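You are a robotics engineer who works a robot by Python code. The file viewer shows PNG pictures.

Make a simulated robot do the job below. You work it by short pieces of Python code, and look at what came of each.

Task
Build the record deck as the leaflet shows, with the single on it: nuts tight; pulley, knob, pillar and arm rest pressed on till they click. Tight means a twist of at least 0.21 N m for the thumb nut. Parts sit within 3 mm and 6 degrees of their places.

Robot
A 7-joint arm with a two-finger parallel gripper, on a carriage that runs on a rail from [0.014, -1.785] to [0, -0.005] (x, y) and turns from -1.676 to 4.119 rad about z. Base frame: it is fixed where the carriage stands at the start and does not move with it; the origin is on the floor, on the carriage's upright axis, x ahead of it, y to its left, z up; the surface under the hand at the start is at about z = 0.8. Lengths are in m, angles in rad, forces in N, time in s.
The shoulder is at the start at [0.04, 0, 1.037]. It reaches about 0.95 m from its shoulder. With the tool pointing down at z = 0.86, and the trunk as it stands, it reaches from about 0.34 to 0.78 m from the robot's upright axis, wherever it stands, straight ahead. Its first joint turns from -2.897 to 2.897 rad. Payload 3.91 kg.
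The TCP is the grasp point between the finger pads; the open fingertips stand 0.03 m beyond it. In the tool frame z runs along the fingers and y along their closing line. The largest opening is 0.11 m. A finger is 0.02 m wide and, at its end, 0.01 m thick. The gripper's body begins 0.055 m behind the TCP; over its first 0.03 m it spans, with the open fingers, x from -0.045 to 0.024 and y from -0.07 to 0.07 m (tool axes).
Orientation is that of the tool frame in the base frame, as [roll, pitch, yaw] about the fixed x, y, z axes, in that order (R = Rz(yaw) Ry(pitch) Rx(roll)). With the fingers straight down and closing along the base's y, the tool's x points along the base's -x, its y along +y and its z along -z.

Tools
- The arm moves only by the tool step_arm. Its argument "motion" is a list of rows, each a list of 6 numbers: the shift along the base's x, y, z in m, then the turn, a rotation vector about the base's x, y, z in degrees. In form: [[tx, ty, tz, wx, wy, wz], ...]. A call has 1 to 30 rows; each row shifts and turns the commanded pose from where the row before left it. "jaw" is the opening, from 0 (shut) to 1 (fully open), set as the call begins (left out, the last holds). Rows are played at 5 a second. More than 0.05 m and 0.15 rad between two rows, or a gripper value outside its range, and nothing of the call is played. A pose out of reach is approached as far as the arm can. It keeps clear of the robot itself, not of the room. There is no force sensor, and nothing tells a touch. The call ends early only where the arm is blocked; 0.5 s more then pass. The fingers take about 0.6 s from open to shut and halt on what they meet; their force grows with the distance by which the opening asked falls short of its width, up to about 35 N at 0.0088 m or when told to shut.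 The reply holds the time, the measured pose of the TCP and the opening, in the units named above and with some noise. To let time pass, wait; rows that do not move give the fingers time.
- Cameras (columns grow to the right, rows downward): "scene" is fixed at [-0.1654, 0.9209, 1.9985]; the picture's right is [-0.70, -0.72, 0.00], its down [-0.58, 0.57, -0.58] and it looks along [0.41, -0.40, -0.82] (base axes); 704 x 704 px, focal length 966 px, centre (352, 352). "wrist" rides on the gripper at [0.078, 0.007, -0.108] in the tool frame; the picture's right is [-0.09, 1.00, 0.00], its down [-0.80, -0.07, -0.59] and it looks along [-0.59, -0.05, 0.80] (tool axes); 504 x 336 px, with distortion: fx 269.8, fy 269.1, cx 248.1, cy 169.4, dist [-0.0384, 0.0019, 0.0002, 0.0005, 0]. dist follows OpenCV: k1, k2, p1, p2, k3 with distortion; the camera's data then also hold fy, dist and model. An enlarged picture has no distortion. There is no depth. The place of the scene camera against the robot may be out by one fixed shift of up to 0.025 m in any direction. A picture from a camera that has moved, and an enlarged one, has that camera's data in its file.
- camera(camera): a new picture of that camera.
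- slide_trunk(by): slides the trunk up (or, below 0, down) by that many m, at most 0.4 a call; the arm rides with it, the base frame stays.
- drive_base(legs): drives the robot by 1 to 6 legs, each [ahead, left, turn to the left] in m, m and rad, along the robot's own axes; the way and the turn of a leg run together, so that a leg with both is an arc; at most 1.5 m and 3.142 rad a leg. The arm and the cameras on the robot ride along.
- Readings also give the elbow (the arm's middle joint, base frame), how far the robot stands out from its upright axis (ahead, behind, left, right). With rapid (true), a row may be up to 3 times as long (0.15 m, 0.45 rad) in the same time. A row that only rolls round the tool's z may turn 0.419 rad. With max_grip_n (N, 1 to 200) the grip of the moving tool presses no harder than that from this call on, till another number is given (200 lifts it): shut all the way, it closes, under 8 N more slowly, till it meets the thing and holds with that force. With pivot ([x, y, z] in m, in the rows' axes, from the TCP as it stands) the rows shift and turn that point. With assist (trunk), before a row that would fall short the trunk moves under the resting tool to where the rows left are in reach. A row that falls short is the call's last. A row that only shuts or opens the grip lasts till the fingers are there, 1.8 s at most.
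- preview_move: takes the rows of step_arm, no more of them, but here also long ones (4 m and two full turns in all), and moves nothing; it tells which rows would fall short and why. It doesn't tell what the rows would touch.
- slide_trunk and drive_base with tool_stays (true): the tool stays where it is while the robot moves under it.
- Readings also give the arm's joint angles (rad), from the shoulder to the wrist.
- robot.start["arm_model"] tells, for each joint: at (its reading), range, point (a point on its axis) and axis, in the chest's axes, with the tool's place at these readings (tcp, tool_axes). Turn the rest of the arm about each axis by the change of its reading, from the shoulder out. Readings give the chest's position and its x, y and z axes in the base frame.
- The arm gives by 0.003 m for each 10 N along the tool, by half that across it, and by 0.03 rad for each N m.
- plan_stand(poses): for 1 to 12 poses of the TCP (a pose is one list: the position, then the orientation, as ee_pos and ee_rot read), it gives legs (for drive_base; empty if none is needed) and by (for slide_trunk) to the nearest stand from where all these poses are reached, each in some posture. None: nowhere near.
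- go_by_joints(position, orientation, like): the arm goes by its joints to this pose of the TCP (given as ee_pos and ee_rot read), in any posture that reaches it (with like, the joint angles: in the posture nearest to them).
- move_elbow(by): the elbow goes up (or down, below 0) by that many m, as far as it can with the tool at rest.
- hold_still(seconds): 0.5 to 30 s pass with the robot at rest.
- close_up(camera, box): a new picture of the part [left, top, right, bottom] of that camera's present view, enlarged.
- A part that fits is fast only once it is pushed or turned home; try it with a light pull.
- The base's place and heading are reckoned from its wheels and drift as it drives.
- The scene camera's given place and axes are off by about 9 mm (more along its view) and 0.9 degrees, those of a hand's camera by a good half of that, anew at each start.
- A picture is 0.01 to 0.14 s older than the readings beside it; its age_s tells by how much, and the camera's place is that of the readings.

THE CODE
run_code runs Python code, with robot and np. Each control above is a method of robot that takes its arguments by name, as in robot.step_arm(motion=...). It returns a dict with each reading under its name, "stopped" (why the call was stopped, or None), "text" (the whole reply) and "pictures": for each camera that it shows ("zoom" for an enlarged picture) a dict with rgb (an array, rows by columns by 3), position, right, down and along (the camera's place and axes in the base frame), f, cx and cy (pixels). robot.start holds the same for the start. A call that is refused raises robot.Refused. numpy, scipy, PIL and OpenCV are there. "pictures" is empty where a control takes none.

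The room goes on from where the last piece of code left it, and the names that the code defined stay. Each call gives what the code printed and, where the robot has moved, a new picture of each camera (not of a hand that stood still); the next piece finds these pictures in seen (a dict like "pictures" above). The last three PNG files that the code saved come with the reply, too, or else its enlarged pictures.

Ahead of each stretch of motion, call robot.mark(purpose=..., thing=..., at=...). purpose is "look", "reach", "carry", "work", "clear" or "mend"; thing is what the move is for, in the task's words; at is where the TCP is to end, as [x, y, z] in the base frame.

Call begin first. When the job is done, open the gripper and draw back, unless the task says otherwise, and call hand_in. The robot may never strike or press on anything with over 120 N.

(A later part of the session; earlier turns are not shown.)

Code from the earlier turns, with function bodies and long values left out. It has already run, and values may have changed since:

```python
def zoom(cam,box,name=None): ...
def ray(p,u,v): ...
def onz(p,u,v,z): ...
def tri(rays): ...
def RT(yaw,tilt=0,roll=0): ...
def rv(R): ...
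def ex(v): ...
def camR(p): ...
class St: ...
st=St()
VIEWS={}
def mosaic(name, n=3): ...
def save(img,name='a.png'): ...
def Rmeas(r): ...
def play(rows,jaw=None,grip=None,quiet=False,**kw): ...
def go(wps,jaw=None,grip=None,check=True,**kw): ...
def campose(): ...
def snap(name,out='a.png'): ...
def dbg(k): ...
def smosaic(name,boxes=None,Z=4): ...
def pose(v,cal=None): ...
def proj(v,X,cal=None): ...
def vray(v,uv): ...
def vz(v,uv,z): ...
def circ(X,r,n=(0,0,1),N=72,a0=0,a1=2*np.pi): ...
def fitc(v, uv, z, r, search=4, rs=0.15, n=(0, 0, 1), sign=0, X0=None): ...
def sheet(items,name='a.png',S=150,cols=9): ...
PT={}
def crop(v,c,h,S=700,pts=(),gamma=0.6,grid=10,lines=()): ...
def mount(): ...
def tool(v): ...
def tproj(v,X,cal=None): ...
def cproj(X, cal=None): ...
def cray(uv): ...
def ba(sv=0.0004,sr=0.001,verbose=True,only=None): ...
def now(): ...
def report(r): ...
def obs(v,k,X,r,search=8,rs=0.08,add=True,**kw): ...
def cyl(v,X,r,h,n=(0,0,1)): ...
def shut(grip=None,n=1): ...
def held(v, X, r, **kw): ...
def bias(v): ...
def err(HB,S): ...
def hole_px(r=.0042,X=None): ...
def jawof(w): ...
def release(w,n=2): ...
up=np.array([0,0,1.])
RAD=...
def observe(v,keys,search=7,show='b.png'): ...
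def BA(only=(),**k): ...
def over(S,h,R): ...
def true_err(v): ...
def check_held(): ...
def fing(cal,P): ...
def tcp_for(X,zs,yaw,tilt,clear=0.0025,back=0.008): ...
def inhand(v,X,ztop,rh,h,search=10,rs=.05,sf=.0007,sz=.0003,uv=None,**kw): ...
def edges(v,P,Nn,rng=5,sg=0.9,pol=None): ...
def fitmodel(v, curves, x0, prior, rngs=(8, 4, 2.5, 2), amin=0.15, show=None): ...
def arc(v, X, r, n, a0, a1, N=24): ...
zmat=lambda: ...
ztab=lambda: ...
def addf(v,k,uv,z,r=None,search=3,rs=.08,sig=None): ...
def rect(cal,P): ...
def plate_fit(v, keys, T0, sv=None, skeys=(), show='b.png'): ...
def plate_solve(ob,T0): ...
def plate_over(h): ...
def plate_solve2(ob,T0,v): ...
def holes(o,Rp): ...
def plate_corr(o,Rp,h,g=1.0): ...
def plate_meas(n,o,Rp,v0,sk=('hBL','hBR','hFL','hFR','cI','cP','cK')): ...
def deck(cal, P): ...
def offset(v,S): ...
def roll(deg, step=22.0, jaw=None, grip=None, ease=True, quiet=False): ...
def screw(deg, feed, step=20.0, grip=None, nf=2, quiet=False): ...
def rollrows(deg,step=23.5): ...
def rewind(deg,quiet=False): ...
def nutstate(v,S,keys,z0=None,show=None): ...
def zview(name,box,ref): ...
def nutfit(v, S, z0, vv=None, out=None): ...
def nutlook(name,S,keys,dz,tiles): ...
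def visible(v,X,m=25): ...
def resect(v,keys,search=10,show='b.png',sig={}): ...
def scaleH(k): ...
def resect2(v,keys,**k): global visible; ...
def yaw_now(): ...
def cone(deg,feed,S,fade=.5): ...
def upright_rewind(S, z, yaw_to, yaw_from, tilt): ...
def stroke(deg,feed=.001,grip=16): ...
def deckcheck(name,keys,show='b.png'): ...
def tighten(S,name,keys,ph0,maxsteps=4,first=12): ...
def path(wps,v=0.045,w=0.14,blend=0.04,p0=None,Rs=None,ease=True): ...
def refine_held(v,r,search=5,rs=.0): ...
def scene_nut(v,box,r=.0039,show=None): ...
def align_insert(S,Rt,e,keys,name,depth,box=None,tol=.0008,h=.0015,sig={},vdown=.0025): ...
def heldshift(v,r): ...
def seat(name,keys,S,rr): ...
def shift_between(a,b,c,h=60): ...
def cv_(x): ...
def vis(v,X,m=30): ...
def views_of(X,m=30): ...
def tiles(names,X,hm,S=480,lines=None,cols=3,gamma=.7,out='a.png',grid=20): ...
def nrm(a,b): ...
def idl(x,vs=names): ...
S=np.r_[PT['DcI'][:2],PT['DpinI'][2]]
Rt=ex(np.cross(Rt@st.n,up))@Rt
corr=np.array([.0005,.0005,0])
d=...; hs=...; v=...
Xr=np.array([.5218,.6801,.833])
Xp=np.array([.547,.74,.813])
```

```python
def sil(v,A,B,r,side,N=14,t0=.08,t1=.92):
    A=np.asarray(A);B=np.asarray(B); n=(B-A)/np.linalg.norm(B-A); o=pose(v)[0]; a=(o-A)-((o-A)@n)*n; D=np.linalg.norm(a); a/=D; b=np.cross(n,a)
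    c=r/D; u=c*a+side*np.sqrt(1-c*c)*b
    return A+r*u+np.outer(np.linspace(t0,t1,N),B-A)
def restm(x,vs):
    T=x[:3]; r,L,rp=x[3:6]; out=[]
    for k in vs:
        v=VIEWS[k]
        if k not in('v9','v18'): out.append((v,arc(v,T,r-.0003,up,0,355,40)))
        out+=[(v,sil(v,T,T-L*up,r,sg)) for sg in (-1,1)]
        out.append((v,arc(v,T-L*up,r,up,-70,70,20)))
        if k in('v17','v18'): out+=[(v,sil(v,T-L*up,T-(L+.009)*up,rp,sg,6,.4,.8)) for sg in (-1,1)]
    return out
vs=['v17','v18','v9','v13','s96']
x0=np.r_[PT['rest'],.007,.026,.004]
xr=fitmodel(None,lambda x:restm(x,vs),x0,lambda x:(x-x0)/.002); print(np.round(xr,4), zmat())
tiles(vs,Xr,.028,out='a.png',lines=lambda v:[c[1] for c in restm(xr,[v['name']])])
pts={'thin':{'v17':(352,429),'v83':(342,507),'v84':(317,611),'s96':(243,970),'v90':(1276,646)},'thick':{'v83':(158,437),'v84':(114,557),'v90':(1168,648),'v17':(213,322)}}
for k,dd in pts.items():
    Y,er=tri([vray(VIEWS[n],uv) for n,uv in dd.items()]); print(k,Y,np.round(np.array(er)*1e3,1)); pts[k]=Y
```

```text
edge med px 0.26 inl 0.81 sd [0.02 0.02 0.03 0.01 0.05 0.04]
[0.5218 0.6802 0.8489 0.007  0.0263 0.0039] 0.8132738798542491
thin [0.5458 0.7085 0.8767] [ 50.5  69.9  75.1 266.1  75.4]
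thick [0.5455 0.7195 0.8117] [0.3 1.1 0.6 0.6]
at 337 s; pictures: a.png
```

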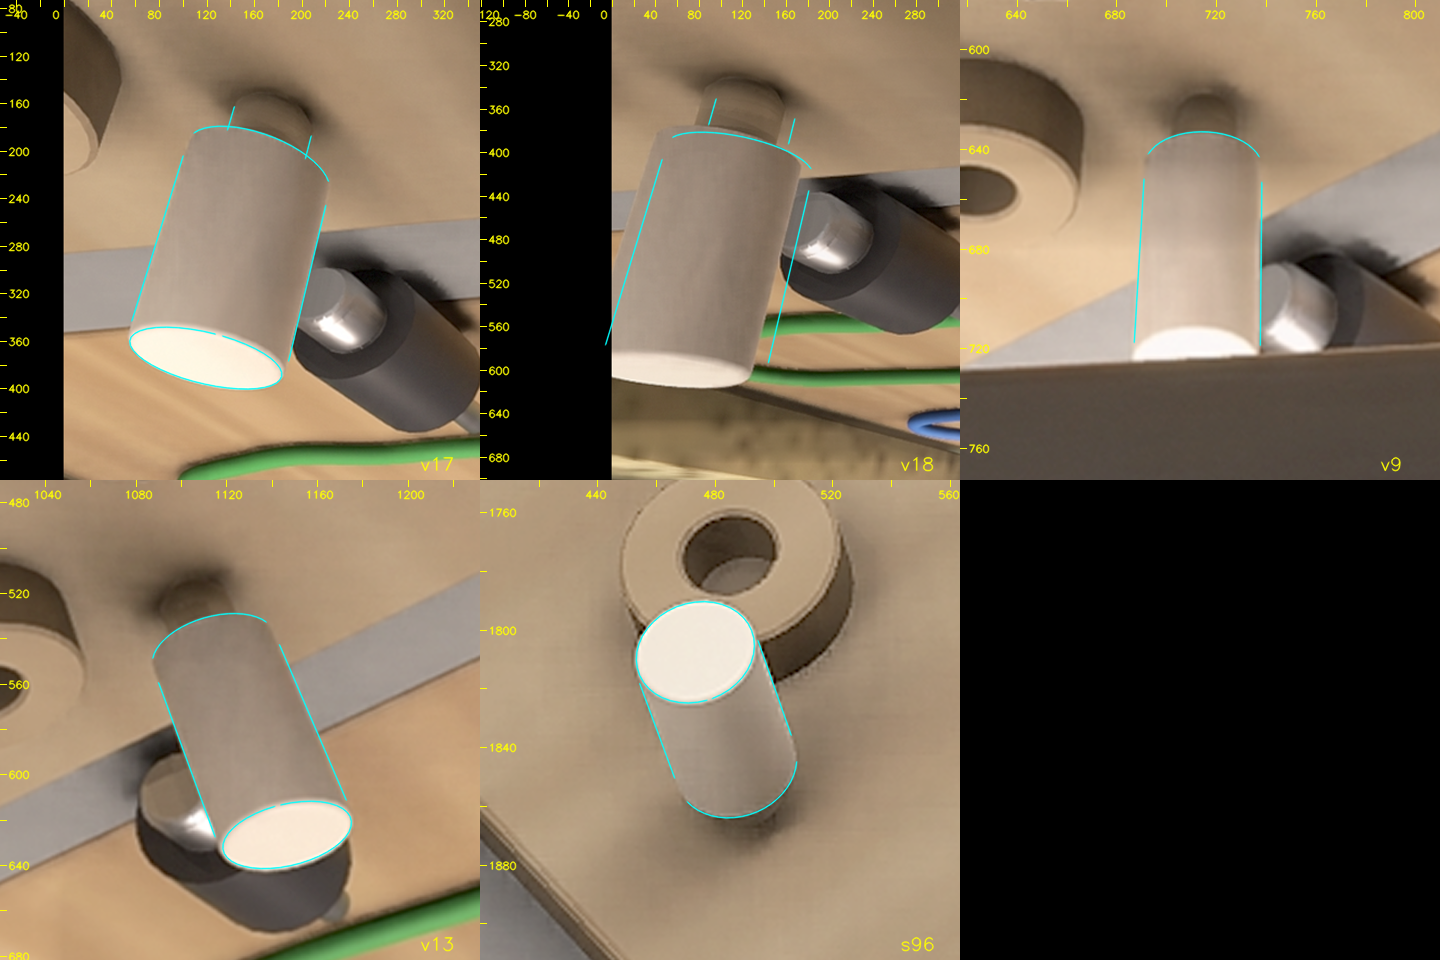

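```python
dd={'v17':(352,429),'v83':(342,507),'v84':(317,611),'s96':(243,1970),'v90':(1276,646)}
Y,er=tri([vray(VIEWS[n],uv) for n,uv in dd.items()]); print(Y,np.round(np.array(er)*1e3,1))
def pil_geom(x):
    a=np.array([np.cos(x[3]),np.sin(x[3]),0]); return x[:3],a   # x[:3] = centre of shoulder (thick pin side), a -> thin pin
def pilm(x,vs,full=False):
    B,a=pil_geom(x); r,L,r1,L1,r2,L2=x[4:10]; out=[]
    for k in vs:
        v=VIEWS[k]; front=(pose(v)[0]-B)@a<0
        out+=[(v,sil(v,B,B+L*a,r,sg)) for sg in (-1,1)]
        out.append((v,arc(v,B+L*a,r,a,-75,75,20))); out.append((v,arc(v,B,r,a,-75,75,20)))
        if k!='v17':
            out+=[(v,sil(v,B+L*a,B+(L+L2)*a,r2,sg,6,.45,.85)) for sg in (-1,1)]
            out+=[(v,sil(v,B,B-L1*a,r1,sg,6,.4,.8)) for sg in (-1,1)]
            out.append((v,arc(v,B-L1*a,r1-.001,a,120,240,8) if front else arc(v,B-L1*a,r1-.001,a,-60,60,8)))
            out.append((v,arc(v,B+(L+L2)*a,r2-.001,a,-50,50,6) if front else arc(v,B+(L+L2)*a,r2-.001,a,130,230,6)))
    return out
A0=pts['thick']; a=(Y-A0); print(np.linalg.norm(a),np.degrees(np.arctan2(a[1],a[0])))
a/=np.linalg.norm(a)
x0=np.r_[A0+.009*a,np.arctan2(a[1],a[0]),.011,.024,.0055,.009,.0028,.018]
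vs=['v17','v83','s96','v90']
xp=fitmodel(None,lambda x:pilm(x,vs),x0,lambda x:(x-x0)/np.r_[[.002]*3,.1,[.002]*6]); print(np.round(xp,4),np.degrees(xp[3]), ztab())
tiles(vs+['v84'],Xp,.04,out='a.png',lines=lambda v:[c[1] for c in pilm(xp,[v['name']])])
```

```text
[0.5442 0.7671 0.8126] [0.2 0.6 1.7 1.  1.9]
0.04766850194992202 91.52963662860499
edge med px 0.31 inl 0.75 sd [0.04 0.04 0.03 2.01 0.02 0.05 0.08 0.06 0.04 0.07]
[0.5453 0.7277 0.8122 1.5785 0.011  0.0214 0.006  0.009  0.003  0.0184] 90.4391526106347 0.8015232966837504
at 337 s; pictures: a.png
```

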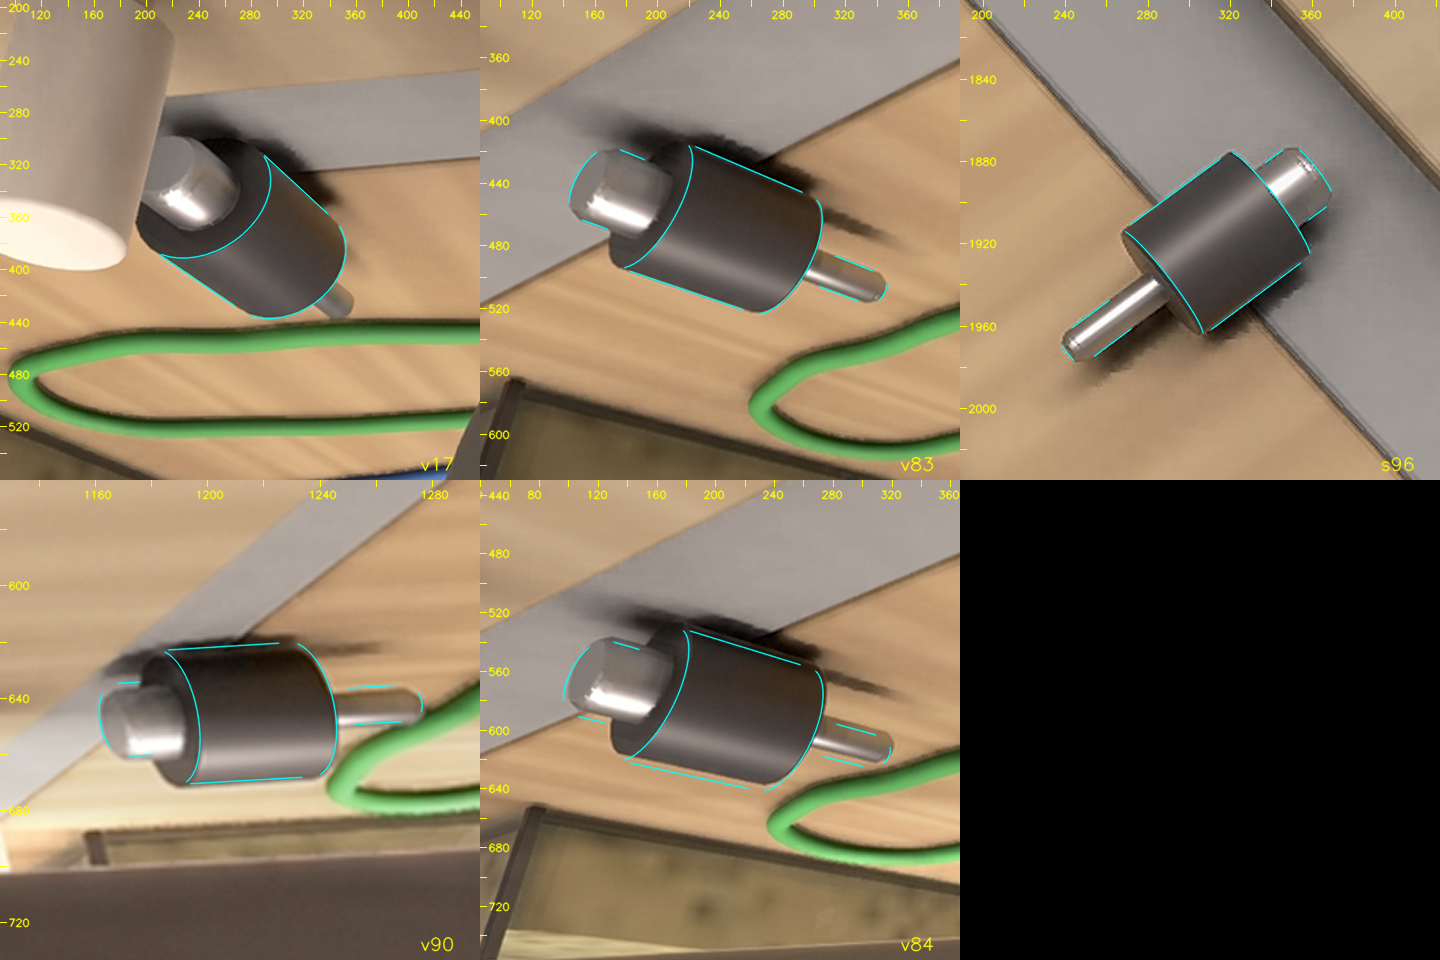

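```python
am=robot.start['arm_model']; print(am)
def prev(wps,p0=None,R0_=None):
    p,R=st.p,st.R; rows=[]
    for q,Rq in wps:
        rows.append([float(a) for a in np.r_[q-p,np.degrees(rv(Rq@R.T))]]); p,R=q,Rq
    return robot.preview_move(motion=rows)['text']
Bp,ap=pil_geom(xp); Cp=Bp+.0107*ap; Cp[2]=ztab()+.011
def dirv(yaw): return np.array([np.cos(np.radians(yaw)),np.sin(np.radians(yaw)),0])
def lying_tcp(C,zs,yaw,tilt,clear=.002,short=0.):
    R=RT(yaw,tilt); sg=1 if tilt>0 else -1
    corner=np.r_[C[:2],zs+clear]-sg*short*dirv(yaw)
    return corner-R@np.array([sg*.0095,0,st.ztip]),R
SH=np.array([.039,0,1.037])
for yaw in (58,66,74):
    for tilt in (44,48,52):
        P,R=lying_tcp(Cp,ztab(),yaw,tilt)
        t=prev([(st.p+.05*up,st.R),(P-.06*R[:,2]+.03*up,R),(P,R)])
        print(yaw,tilt,np.round(P,3),'wrist',round(np.linalg.norm(P-.205*R[:,2]-SH),3),'camz',round((P+R@np.array([.073,.014,-.097]))[2],3),t[:260])
```

```text
{'at': [-0.44628, 0.11746, -0.58556, 1.8312, 0.06894, 1.213, -0.16005], 'range': [[-2.86234, 2.86234], [-1.46608, 2.05949], [-2.56563, 2.56563], [0.03491, 2.56563], [-2.86234, 2.86234], [-2.00713, 2.00713], [-3.00197, 3.00197]], 'point': [[0.04, 0.0, -0.16], [0.04, 0.0, 0.0], [0.052, 0.0058, 0.1132], [0.1174, 0.0139, 0.3737], [0.2374, -0.0029, 0.3687], [0.4637, -0.0395, 0.283], [0.4637, -0.0395, 0.213]], 'axis': [[0.0, 0.0, -1.0], [-0.4316, 0.902, 0.0], [0.1057, 0.0506, 0.9931], [0.1354, 0.9887, -0.0647], [0.9247, -0.1495, -0.3501], [0.1595, 0.9872, -0.0002], [0.0001, -0.0003, -1.0]], 'slides': [False, False, False, False, False, False, False], 'tcp': [0.4638, -0.0395, 0.078], 'tool_axes': [[-1.0, 0.0001, -0.0001], [0.0001, 1.0, -0.0003], [0.0001, -0.0003, -1.0]]}
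58 44 [0.539 0.728 0.83 ] wrist 0.743 camz 0.849 every row is in reach
58 48 [0.538 0.726 0.829] wrist 0.732 camz 0.84 every row is in reach
58 52 [0.537 0.725 0.828] wrist 0.723 camz 0.83 every row is in reach
66 44 [0.54  0.727 0.83 ] wrist 0.746 camz 0.849 every row is in reach
66 48 [0.539 0.725 0.829] wrist 0.735 camz 0.84 every row is in reach
66 52 [0.539 0.724 0.828] wrist 0.726 camz 0.83 every row is in reach
74 44 [0.542 0.726 0.83 ] wrist 0.752 camz 0.849 would fall short: row 3 (row 3: the arm is stretched; short by 0.01 m and 0.0 rad; no clear posture reaches the last pose from here; with assist the robot looks for a place from which the rows are in reach)
74 48 [0.541 0.725 0.829] wrist 0.742 camz 0.84 every row is in reach
74 52 [0.541 0.723 0.828] wrist 0.734 camz 0.83 every row is in reach
at 337 s; pictures: scene, wrist
```

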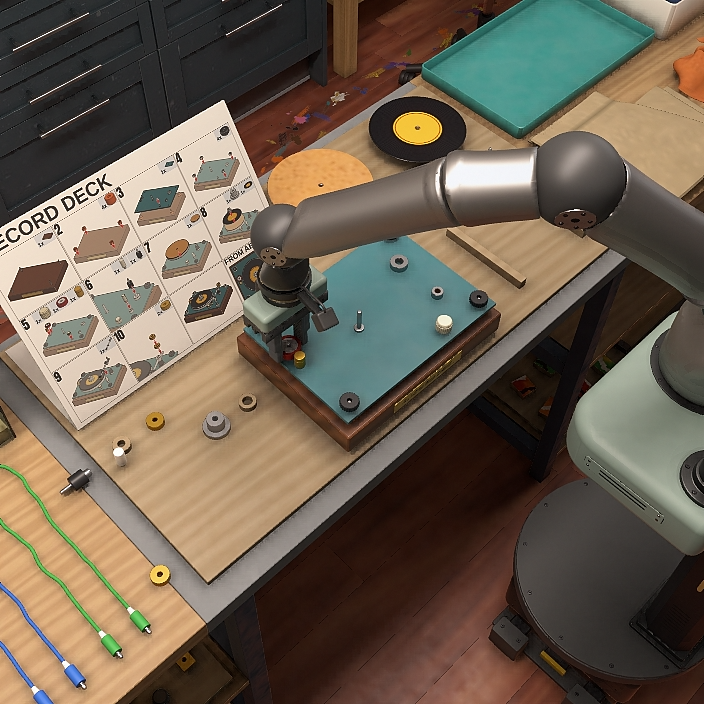

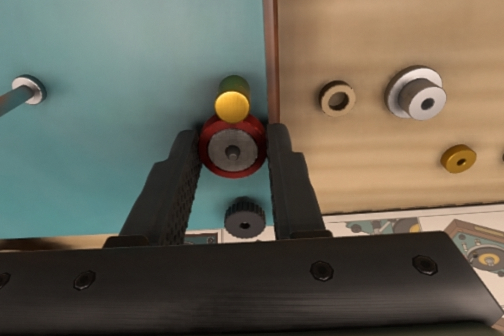

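```python
PT['rest']=xr[:3].copy()
Rr=RT(55,30); Xg=np.r_[PT['rest'][:2],.841]; Pg=Xg-.018*Rr[:,2]; Ph=Pg-.034*Rr[:,2]
S=PT['DsockR'].copy()
for yw in (55,75,95):
    Rq=RT(yw,30); Pq=S+(.841-.8226)*up-.018*Rq[:,2]
    print(yw,prev([(st.p+.05*up,st.R),(Ph,Rr),(Pg,Rr),(Pg+.12*up,Rr),(Pq+.06*up,Rq),(Pq,Rq)])[:200])
robot.mark(purpose='clear',thing='idler',at=list(st.p+.04*up))
release(.048)
robot.mark(purpose='reach',thing='arm rest',at=list(Pg))
r=go([(st.p+.045*up,st.R,.025),(np.array([.485,.57,.955]),RT(38,22)),(Ph-.025*Rr[:,2],Rr,.035),(Ph,Rr,.015)],blend=.03)
v=snap('v97'); it=resect(v,['rest','ringR','cw1'])
```

```text
55 every row is in reach
75 every row is in reach
95 every row is in reach
t 340.7 cmd [0.5069 0.6589 0.886 ] cam-cmd [-1.5 -0.6 -1.6] ee-cmd [-2.6 -0.9  0.6] rot [-0.8  0.3 -5.5] gap 0.0477 q [-1.005, 1.115, -0.122, 0.864, 0.162, 0.644, -0.077] chest 1.0364
resect ['rest', 'ringR', 'cw1'] [ 0.2   0.09  1.12  0.03 -0.4   0.17] res [ 0.1 -0.3  0.2  0.3 -0.3  0.2]
at 341 s; pictures: scene, wrist, a.png, b.png
```

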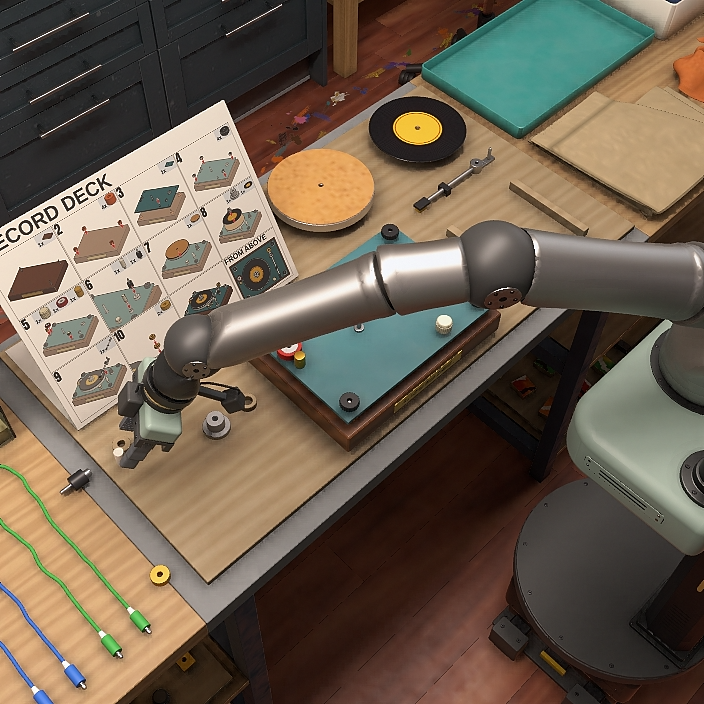

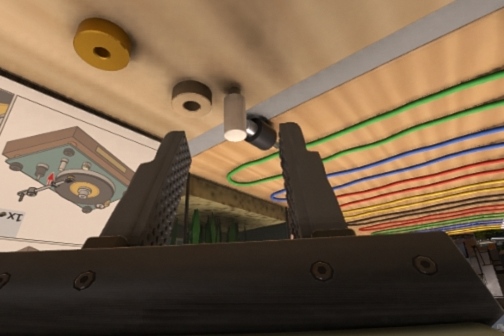

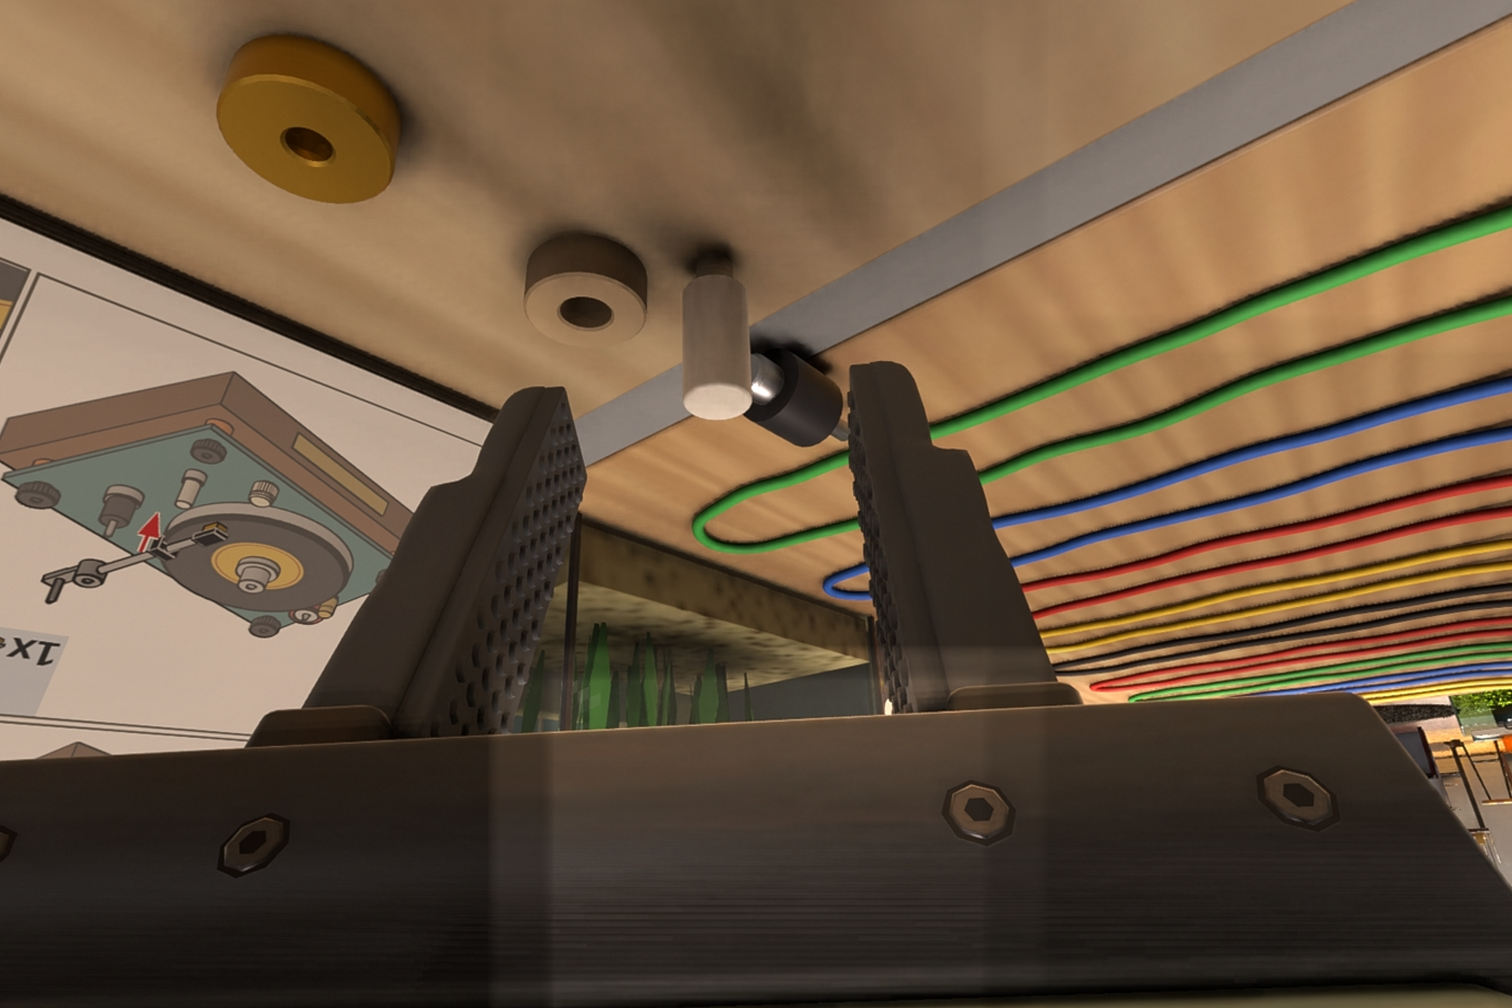

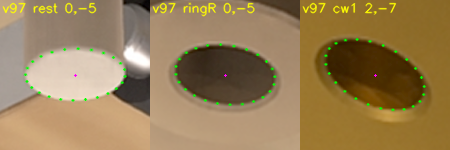

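```python
p,R=tool(v); h=R.T@(Xg-p); print(np.round(h*1e3,2))
tgt=st.p+R@(h-np.array([0,-.0005,.018]))
r=go([(tgt,Rr)],jaw=jawof(.030),v=.009)
v=snap('v98'); it=resect(v,['rest','ringR','cw1']); p,R=tool(v); h=R.T@(Xg-p); print(np.round(h*1e3,2))
```

```text
[-1.26 -0.58 52.2 ]
t 342.9 cmd [0.5175 0.6736 0.857 ] cam-cmd [-0.5  0.7 -0.6] ee-cmd [-0.4 -0.7 -1.4] rot [ 2.6 -3.2 -6.9] gap 0.031 q [-0.997, 1.241, -0.126, 0.693, 0.159, 0.686, -0.061] chest 1.0364
resect ['cw1'] [ 0.17 -0.03  0.22  0.   -0.14 -0.02] res [-0.   0.1]
[ 1.39 -0.39 17.31]
at 343 s; pictures: scene, wrist, a.png, b.png
```

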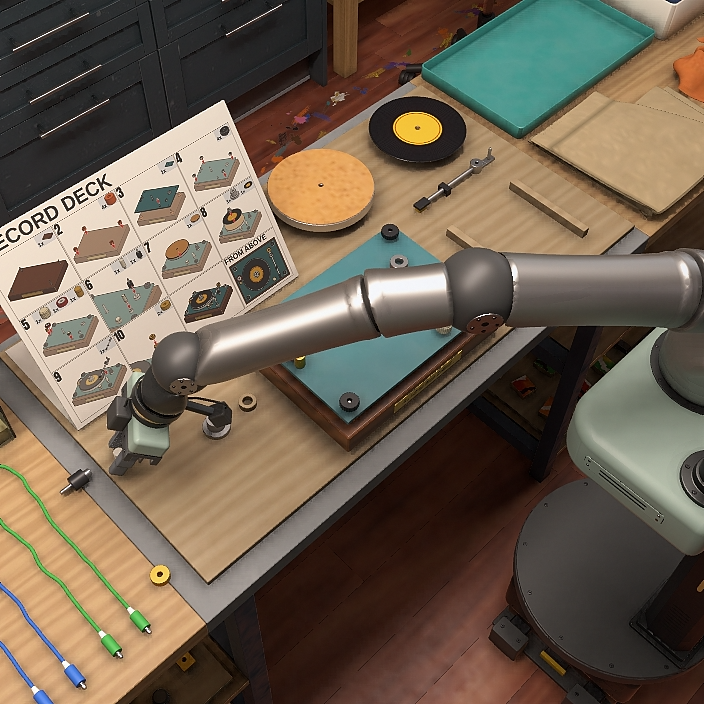

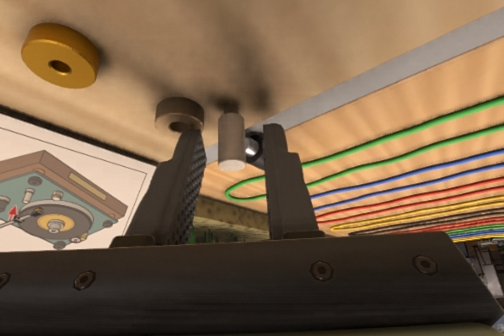

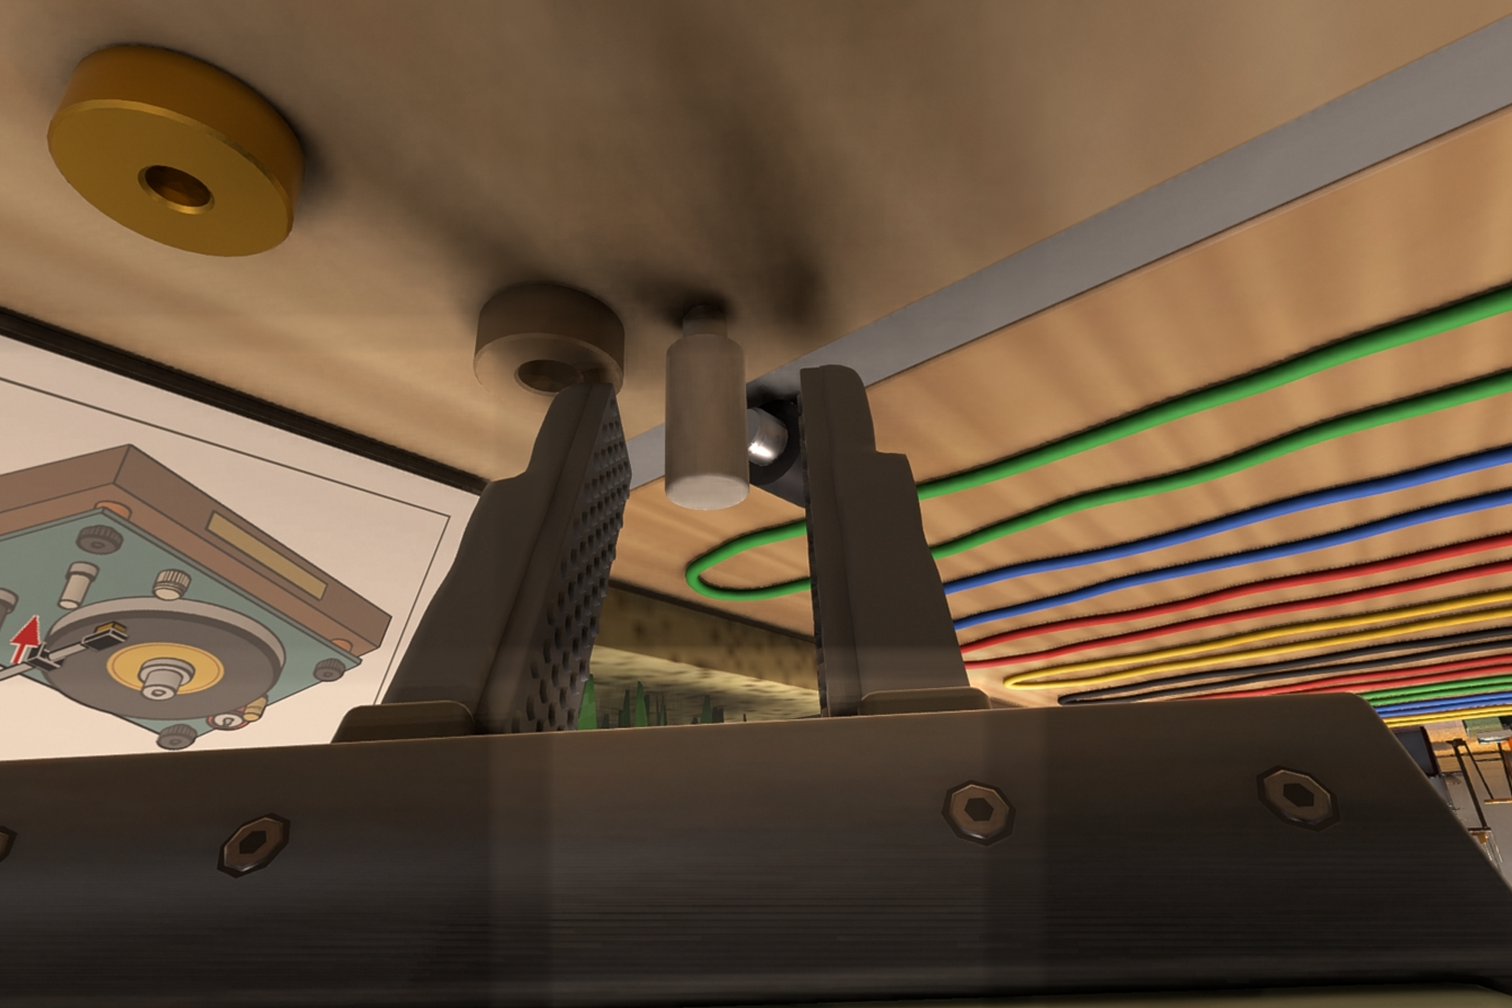

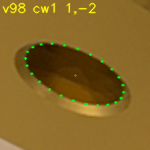

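```python
f=fitc(v,None,None,.0068,X0=PT['rest'],search=8,rs=.04); print('top resid px',f['uv']-proj(v,PT['rest']))
assert abs((f['uv']-proj(v,PT['rest']))[0])<5
r=shut(200)
v=snap('v99'); it=resect(v,['cw1'],show=None)
def rest_free(x,v):
    T=x[:3]; n=np.array([x[3],x[4],1.]); n/=np.linalg.norm(n)
    return [(v,arc(v,T,.0067,n,0,355,40)),(v,arc(v,T-.0263*n,.007,n,-70,70,20))]+[(v,sil(v,T-.0263*n,T-.0353*n,.0039,sg,6,.45,.8)) for sg in(-1,1)]
x0=np.r_[PT['rest'],0,0]
x=fitmodel(None,lambda x:rest_free(x,v),x0,lambda x:(x-x0)/np.r_[.0006,.0006,.0003,.015,.015]); print(np.round((x-x0)*1e3,2))
tiles(['v99'],PT['rest']-.018*up,.024,S=600,out='b.png',lines=lambda v:[c[1] for c in rest_free(x,v)])
```

```text
top resid px [-1.7334  1.2268]
t 343.5 cmd [0.5175 0.6736 0.857 ] cam-cmd [-0.5  0.6 -0.3] ee-cmd [-0.4 -0.9 -1.1] rot [ 2.7 -3.4 -7.1] gap 0.0124 q [-0.997, 1.239, -0.126, 0.693, 0.159, 0.686, -0.061] chest 1.0364
resect ['cw1'] [ 0.2  -0.2   0.22 -0.05 -0.15 -0.09] res [-0.1  0.1]
edge med px 0.21 inl 0.88 sd [0.15 0.16 0.11 3.18 3.19]
[-0.31 -0.65  0.65  0.26 -7.95]
at 344 s; pictures: scene, wrist, a.png, b.png
```

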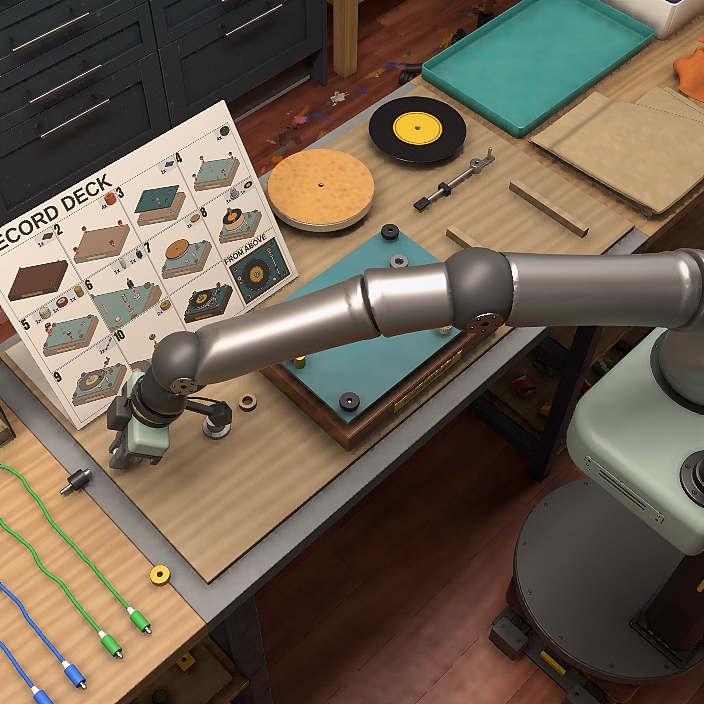

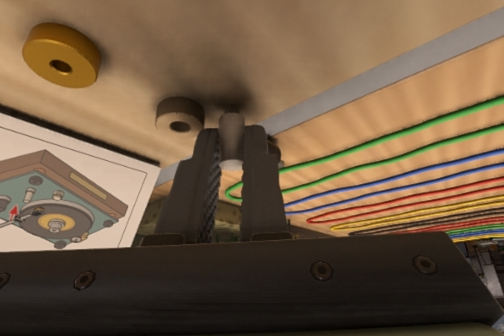

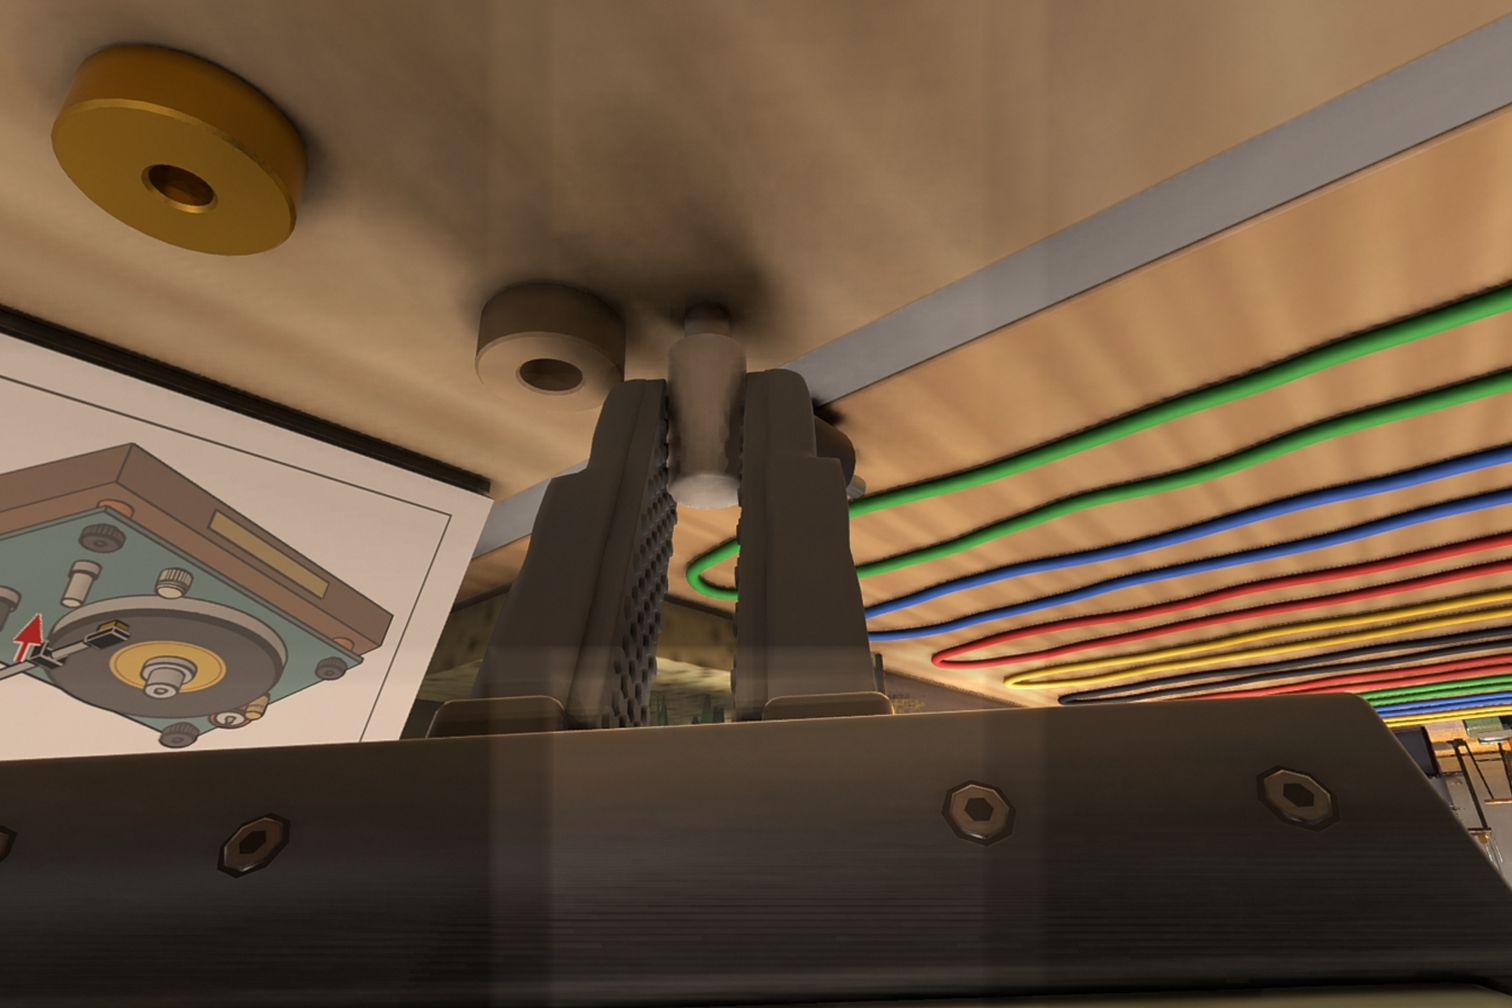

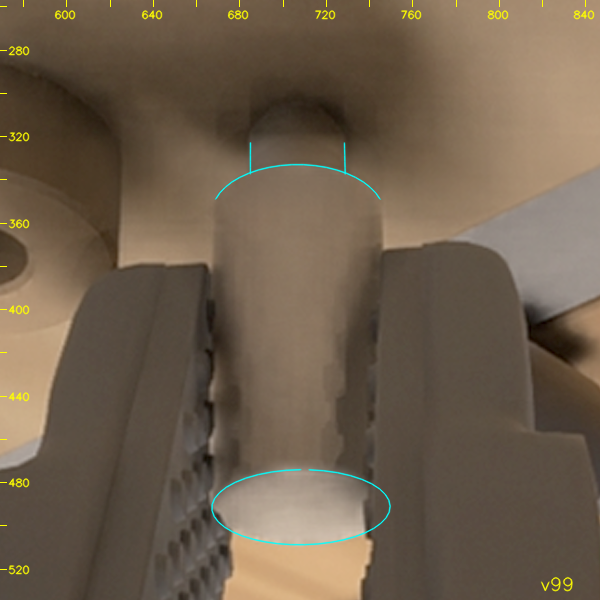

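```python
p,R=tool(v); o,dd=vray(v,proj(v,x[:3]))
T=x[:3]+.5*((PT['rest']-x[:3])@dd)*dd; n=np.array([x[3]*.6,x[4]*.6,1]); n/=np.linalg.norm(n)
st.H=R.T@(T-p); st.n=R.T@n; st.HB=st.H-.0356*st.n; st.huv=proj(v,T); print(st.H,st.n,st.HB)
S=PT['DsockR'].copy()
Rt=RT(72,30); Rt=ex(np.cross(Rt@st.n,up))@Rt
robot.mark(purpose='carry',thing='arm rest',at=list(over(S,-.009,Rt)))
r=go([(st.p+np.array([-.004,-.006,.045]),Rr,.02),(np.array([.46,.53,.985]),RT(60,30)),(np.array([.395,.27,.995]),RT(70,30)),(over(S,.035,Rt),Rt,.03),(over(S,.011,Rt),Rt,.012)],blend=.05)
v=snap('v100'); it=resect(v,['DsockR','DsockP','KN','DcS','Dspindle','NFL','NBL','PU']); d=offset(v,S); e=true_err(v)
```

```text
[-0.0025 -0.0004  0.0103] [-0.5004 -0.0043 -0.8658] [ 0.0153 -0.0002  0.0412]
t 347.8 cmd [0.3932 0.1788 0.946 ] cam-cmd [-1.8 -0.9 -0. ] ee-cmd [-2.3 -0.5 -1. ] rot [  2.8   0.1 -10.6] gap 0.0124 q [0.087, 0.178, 0.36, 2.402, 0.974, 0.45, -1.857] chest 1.0365
resect ['DsockR', 'DsockP', 'KN', 'NFL'] [-0.21  0.24  0.05  0.85  0.93 -0.09] res [ 0.3 -0.3  0.1 -0.6 -0.5  2.8  0.3  0.4]
part - target mm [-2.   -0.47 11.09]
true-cmd mm [-2.   -0.47  0.09]
at 348 s; pictures: scene, wrist, a.png, b.png
```

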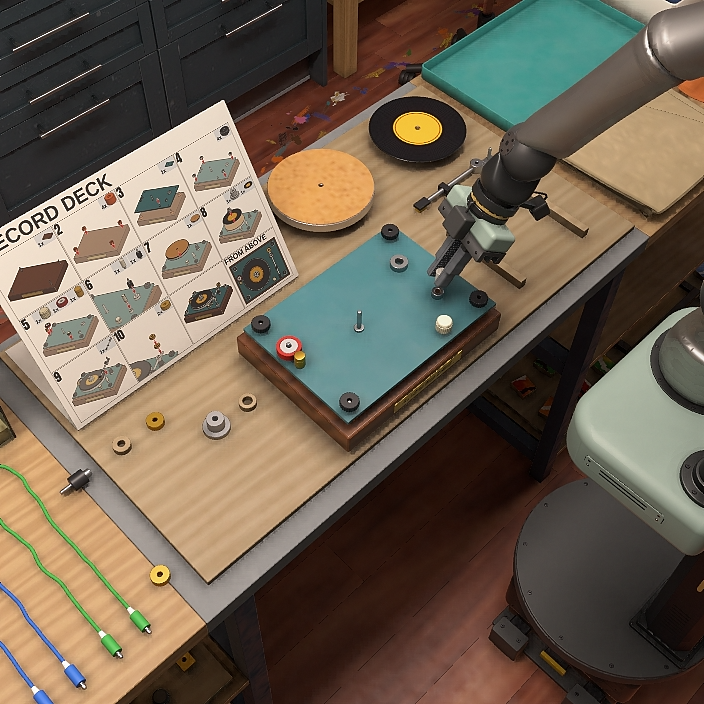

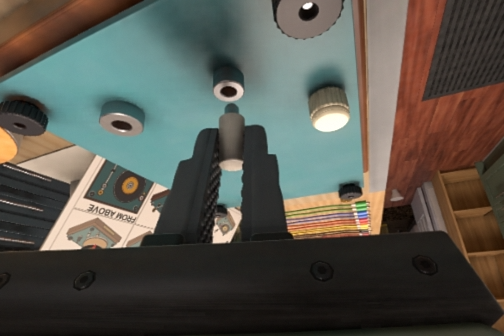

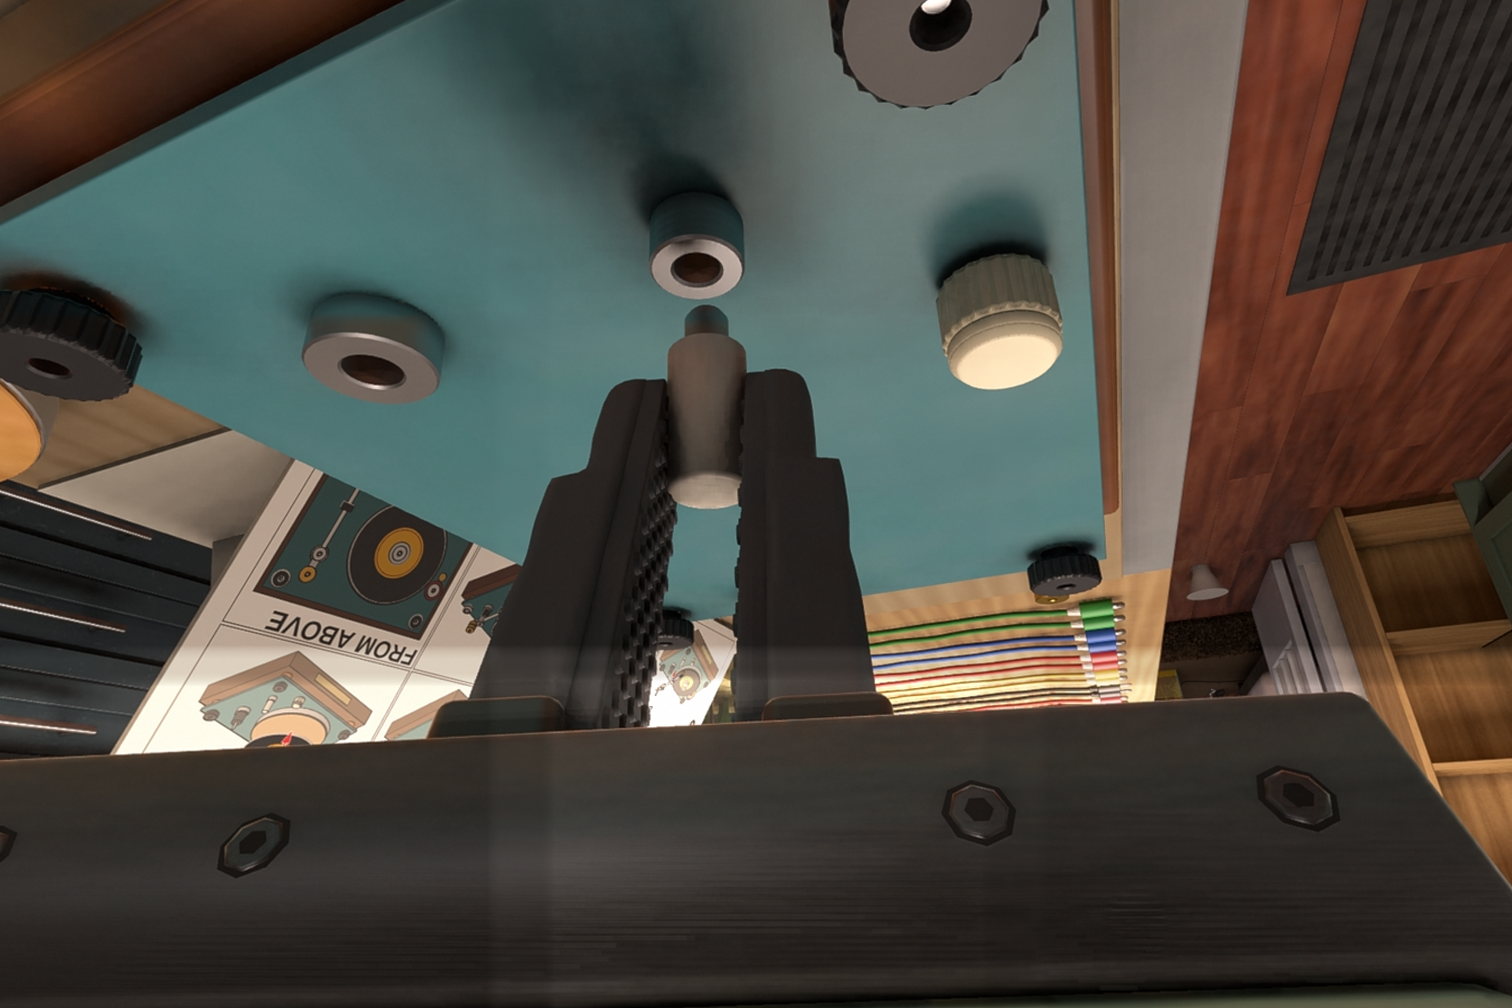

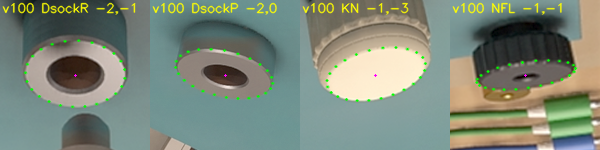

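```python
def scene_chk(v,name,key,parts,box,h=70,off=(0,20),out='a.png'):
    s=smosaic(name,[box]); p,R=tool(v); n=R@st.n; Xb=p+R@st.HB
    f=fitc(s,None,None,RAD[key],X0=PT[key],search=6,rs=.03); sh=f['uv']-proj(s,PT[key]); print('scene shift at',key,np.round(sh,2))
    ls=[proj(s,circ(PT[key],RAD[key]))+sh]
    for r_,z0,z1 in parts:
        ls+=[proj(s,c)+sh for c in (sil(s,Xb+z0*n,Xb+z1*n,r_,1,t0=0,t1=1),sil(s,Xb+z0*n,Xb+z1*n,r_,-1,t0=0,t1=1),arc(s,Xb+z0*n,r_,n,-90,90),arc(s,Xb+z1*n,r_,n,90,270))]
    save(crop(s,proj(s,Xb)+off,h,S=900,lines=ls,gamma=.5),out); return s,sh
s,sh=scene_chk(v,'s100','DsockR',[(.0039,0,.0093),(.007,.0093,.0356)],(350,200),off=(0,-15))
print('px per mm',s['f']/np.linalg.norm(S-pose(s)[0])/1e3)
```

```text
scene shift at DsockR [0.22 0.51]
px per mm 2.686126339654641
at 348 s; pictures: a.png
```

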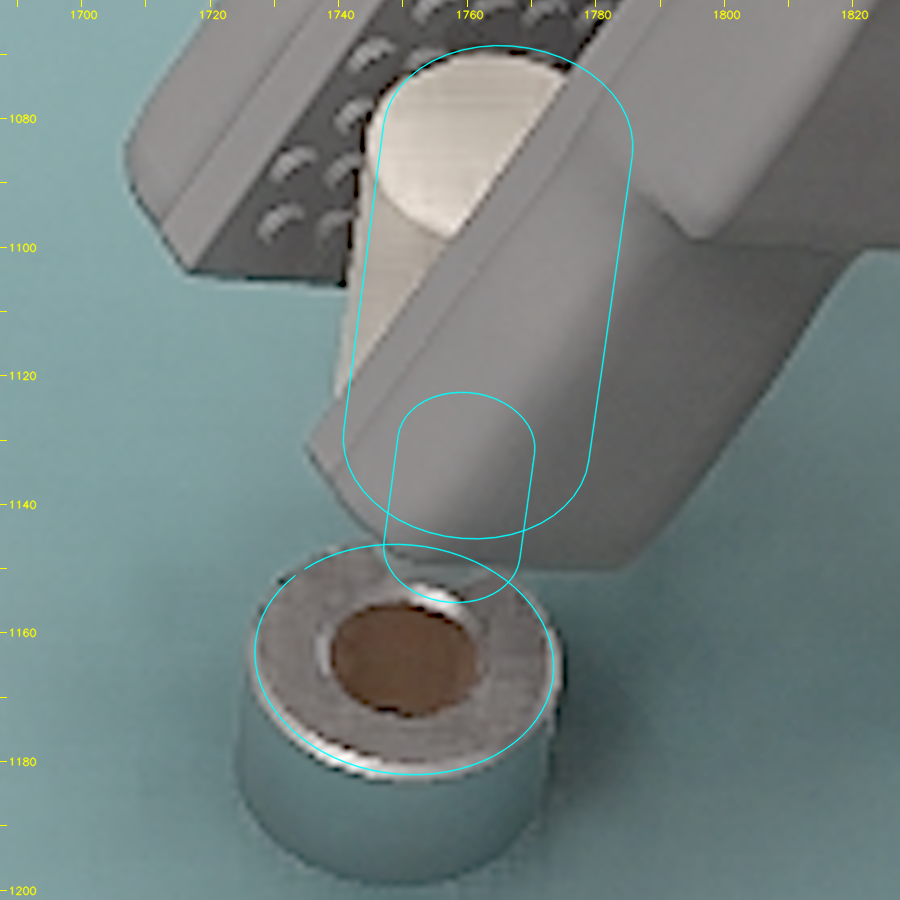

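```python
o,dd=cray(st.huv); st.H=st.H+.00085*dd; st.HB=st.H-.0356*st.n
d=offset(v,S)
r=go([(st.p+np.r_[-.9*d[:2],-(d[2]-.002)],Rt)],v=.005)
v=snap('v101',None); it=resect(v,['DsockP','KN','NFL','DsockR'],show='b.png',sig={'KN':2,'DsockR':3}); d=offset(v,S); e=true_err(v)
s,sh=scene_chk(v,'s101','DsockR',[(.0039,0,.0093),(.007,.0093,.0356)],(350,200),off=(0,-15),out='c.png')
p,R=tool(v); n=R@st.n; Xb=p+R@st.HB
ls=[proj(v,c) for c in [circ(S,.0086),circ(S,.0047),circ(Xb,.003,n),arc(v,Xb+.0093*n,.007,n,-90,90),circ(Xb+.0356*n,.0067,n)]]
save(crop(v,proj(v,Xb)+[0,40],160,S=700,lines=ls),'a.png')
```

```text
part - target mm [-1.66  0.23 10.74]
t 348.8 cmd [0.3947 0.1786 0.9372] cam-cmd [-1.6  1.1 -0.4] ee-cmd [-2.5 -0.2 -0.4] rot [ 2.  -0.8 -9.9] gap 0.0125 q [0.093, 0.204, 0.37, 2.403, 1.005, 0.426, -1.897] chest 1.0365
resect ['DsockP', 'KN', 'NFL', 'DsockR'] [-0.3  -0.69  0.21  1.1   0.94 -0.25] res [-0.2 -1.   0.1  1.5  0.3  1.3  0.2 -0.1]
part - target mm [-0.03  1.08  1.79]
true-cmd mm [-1.85  0.58 -0.11]
scene shift at DsockR [0.12 0.41]
at 349 s; pictures: scene, wrist, b.png, c.png, a.png
```

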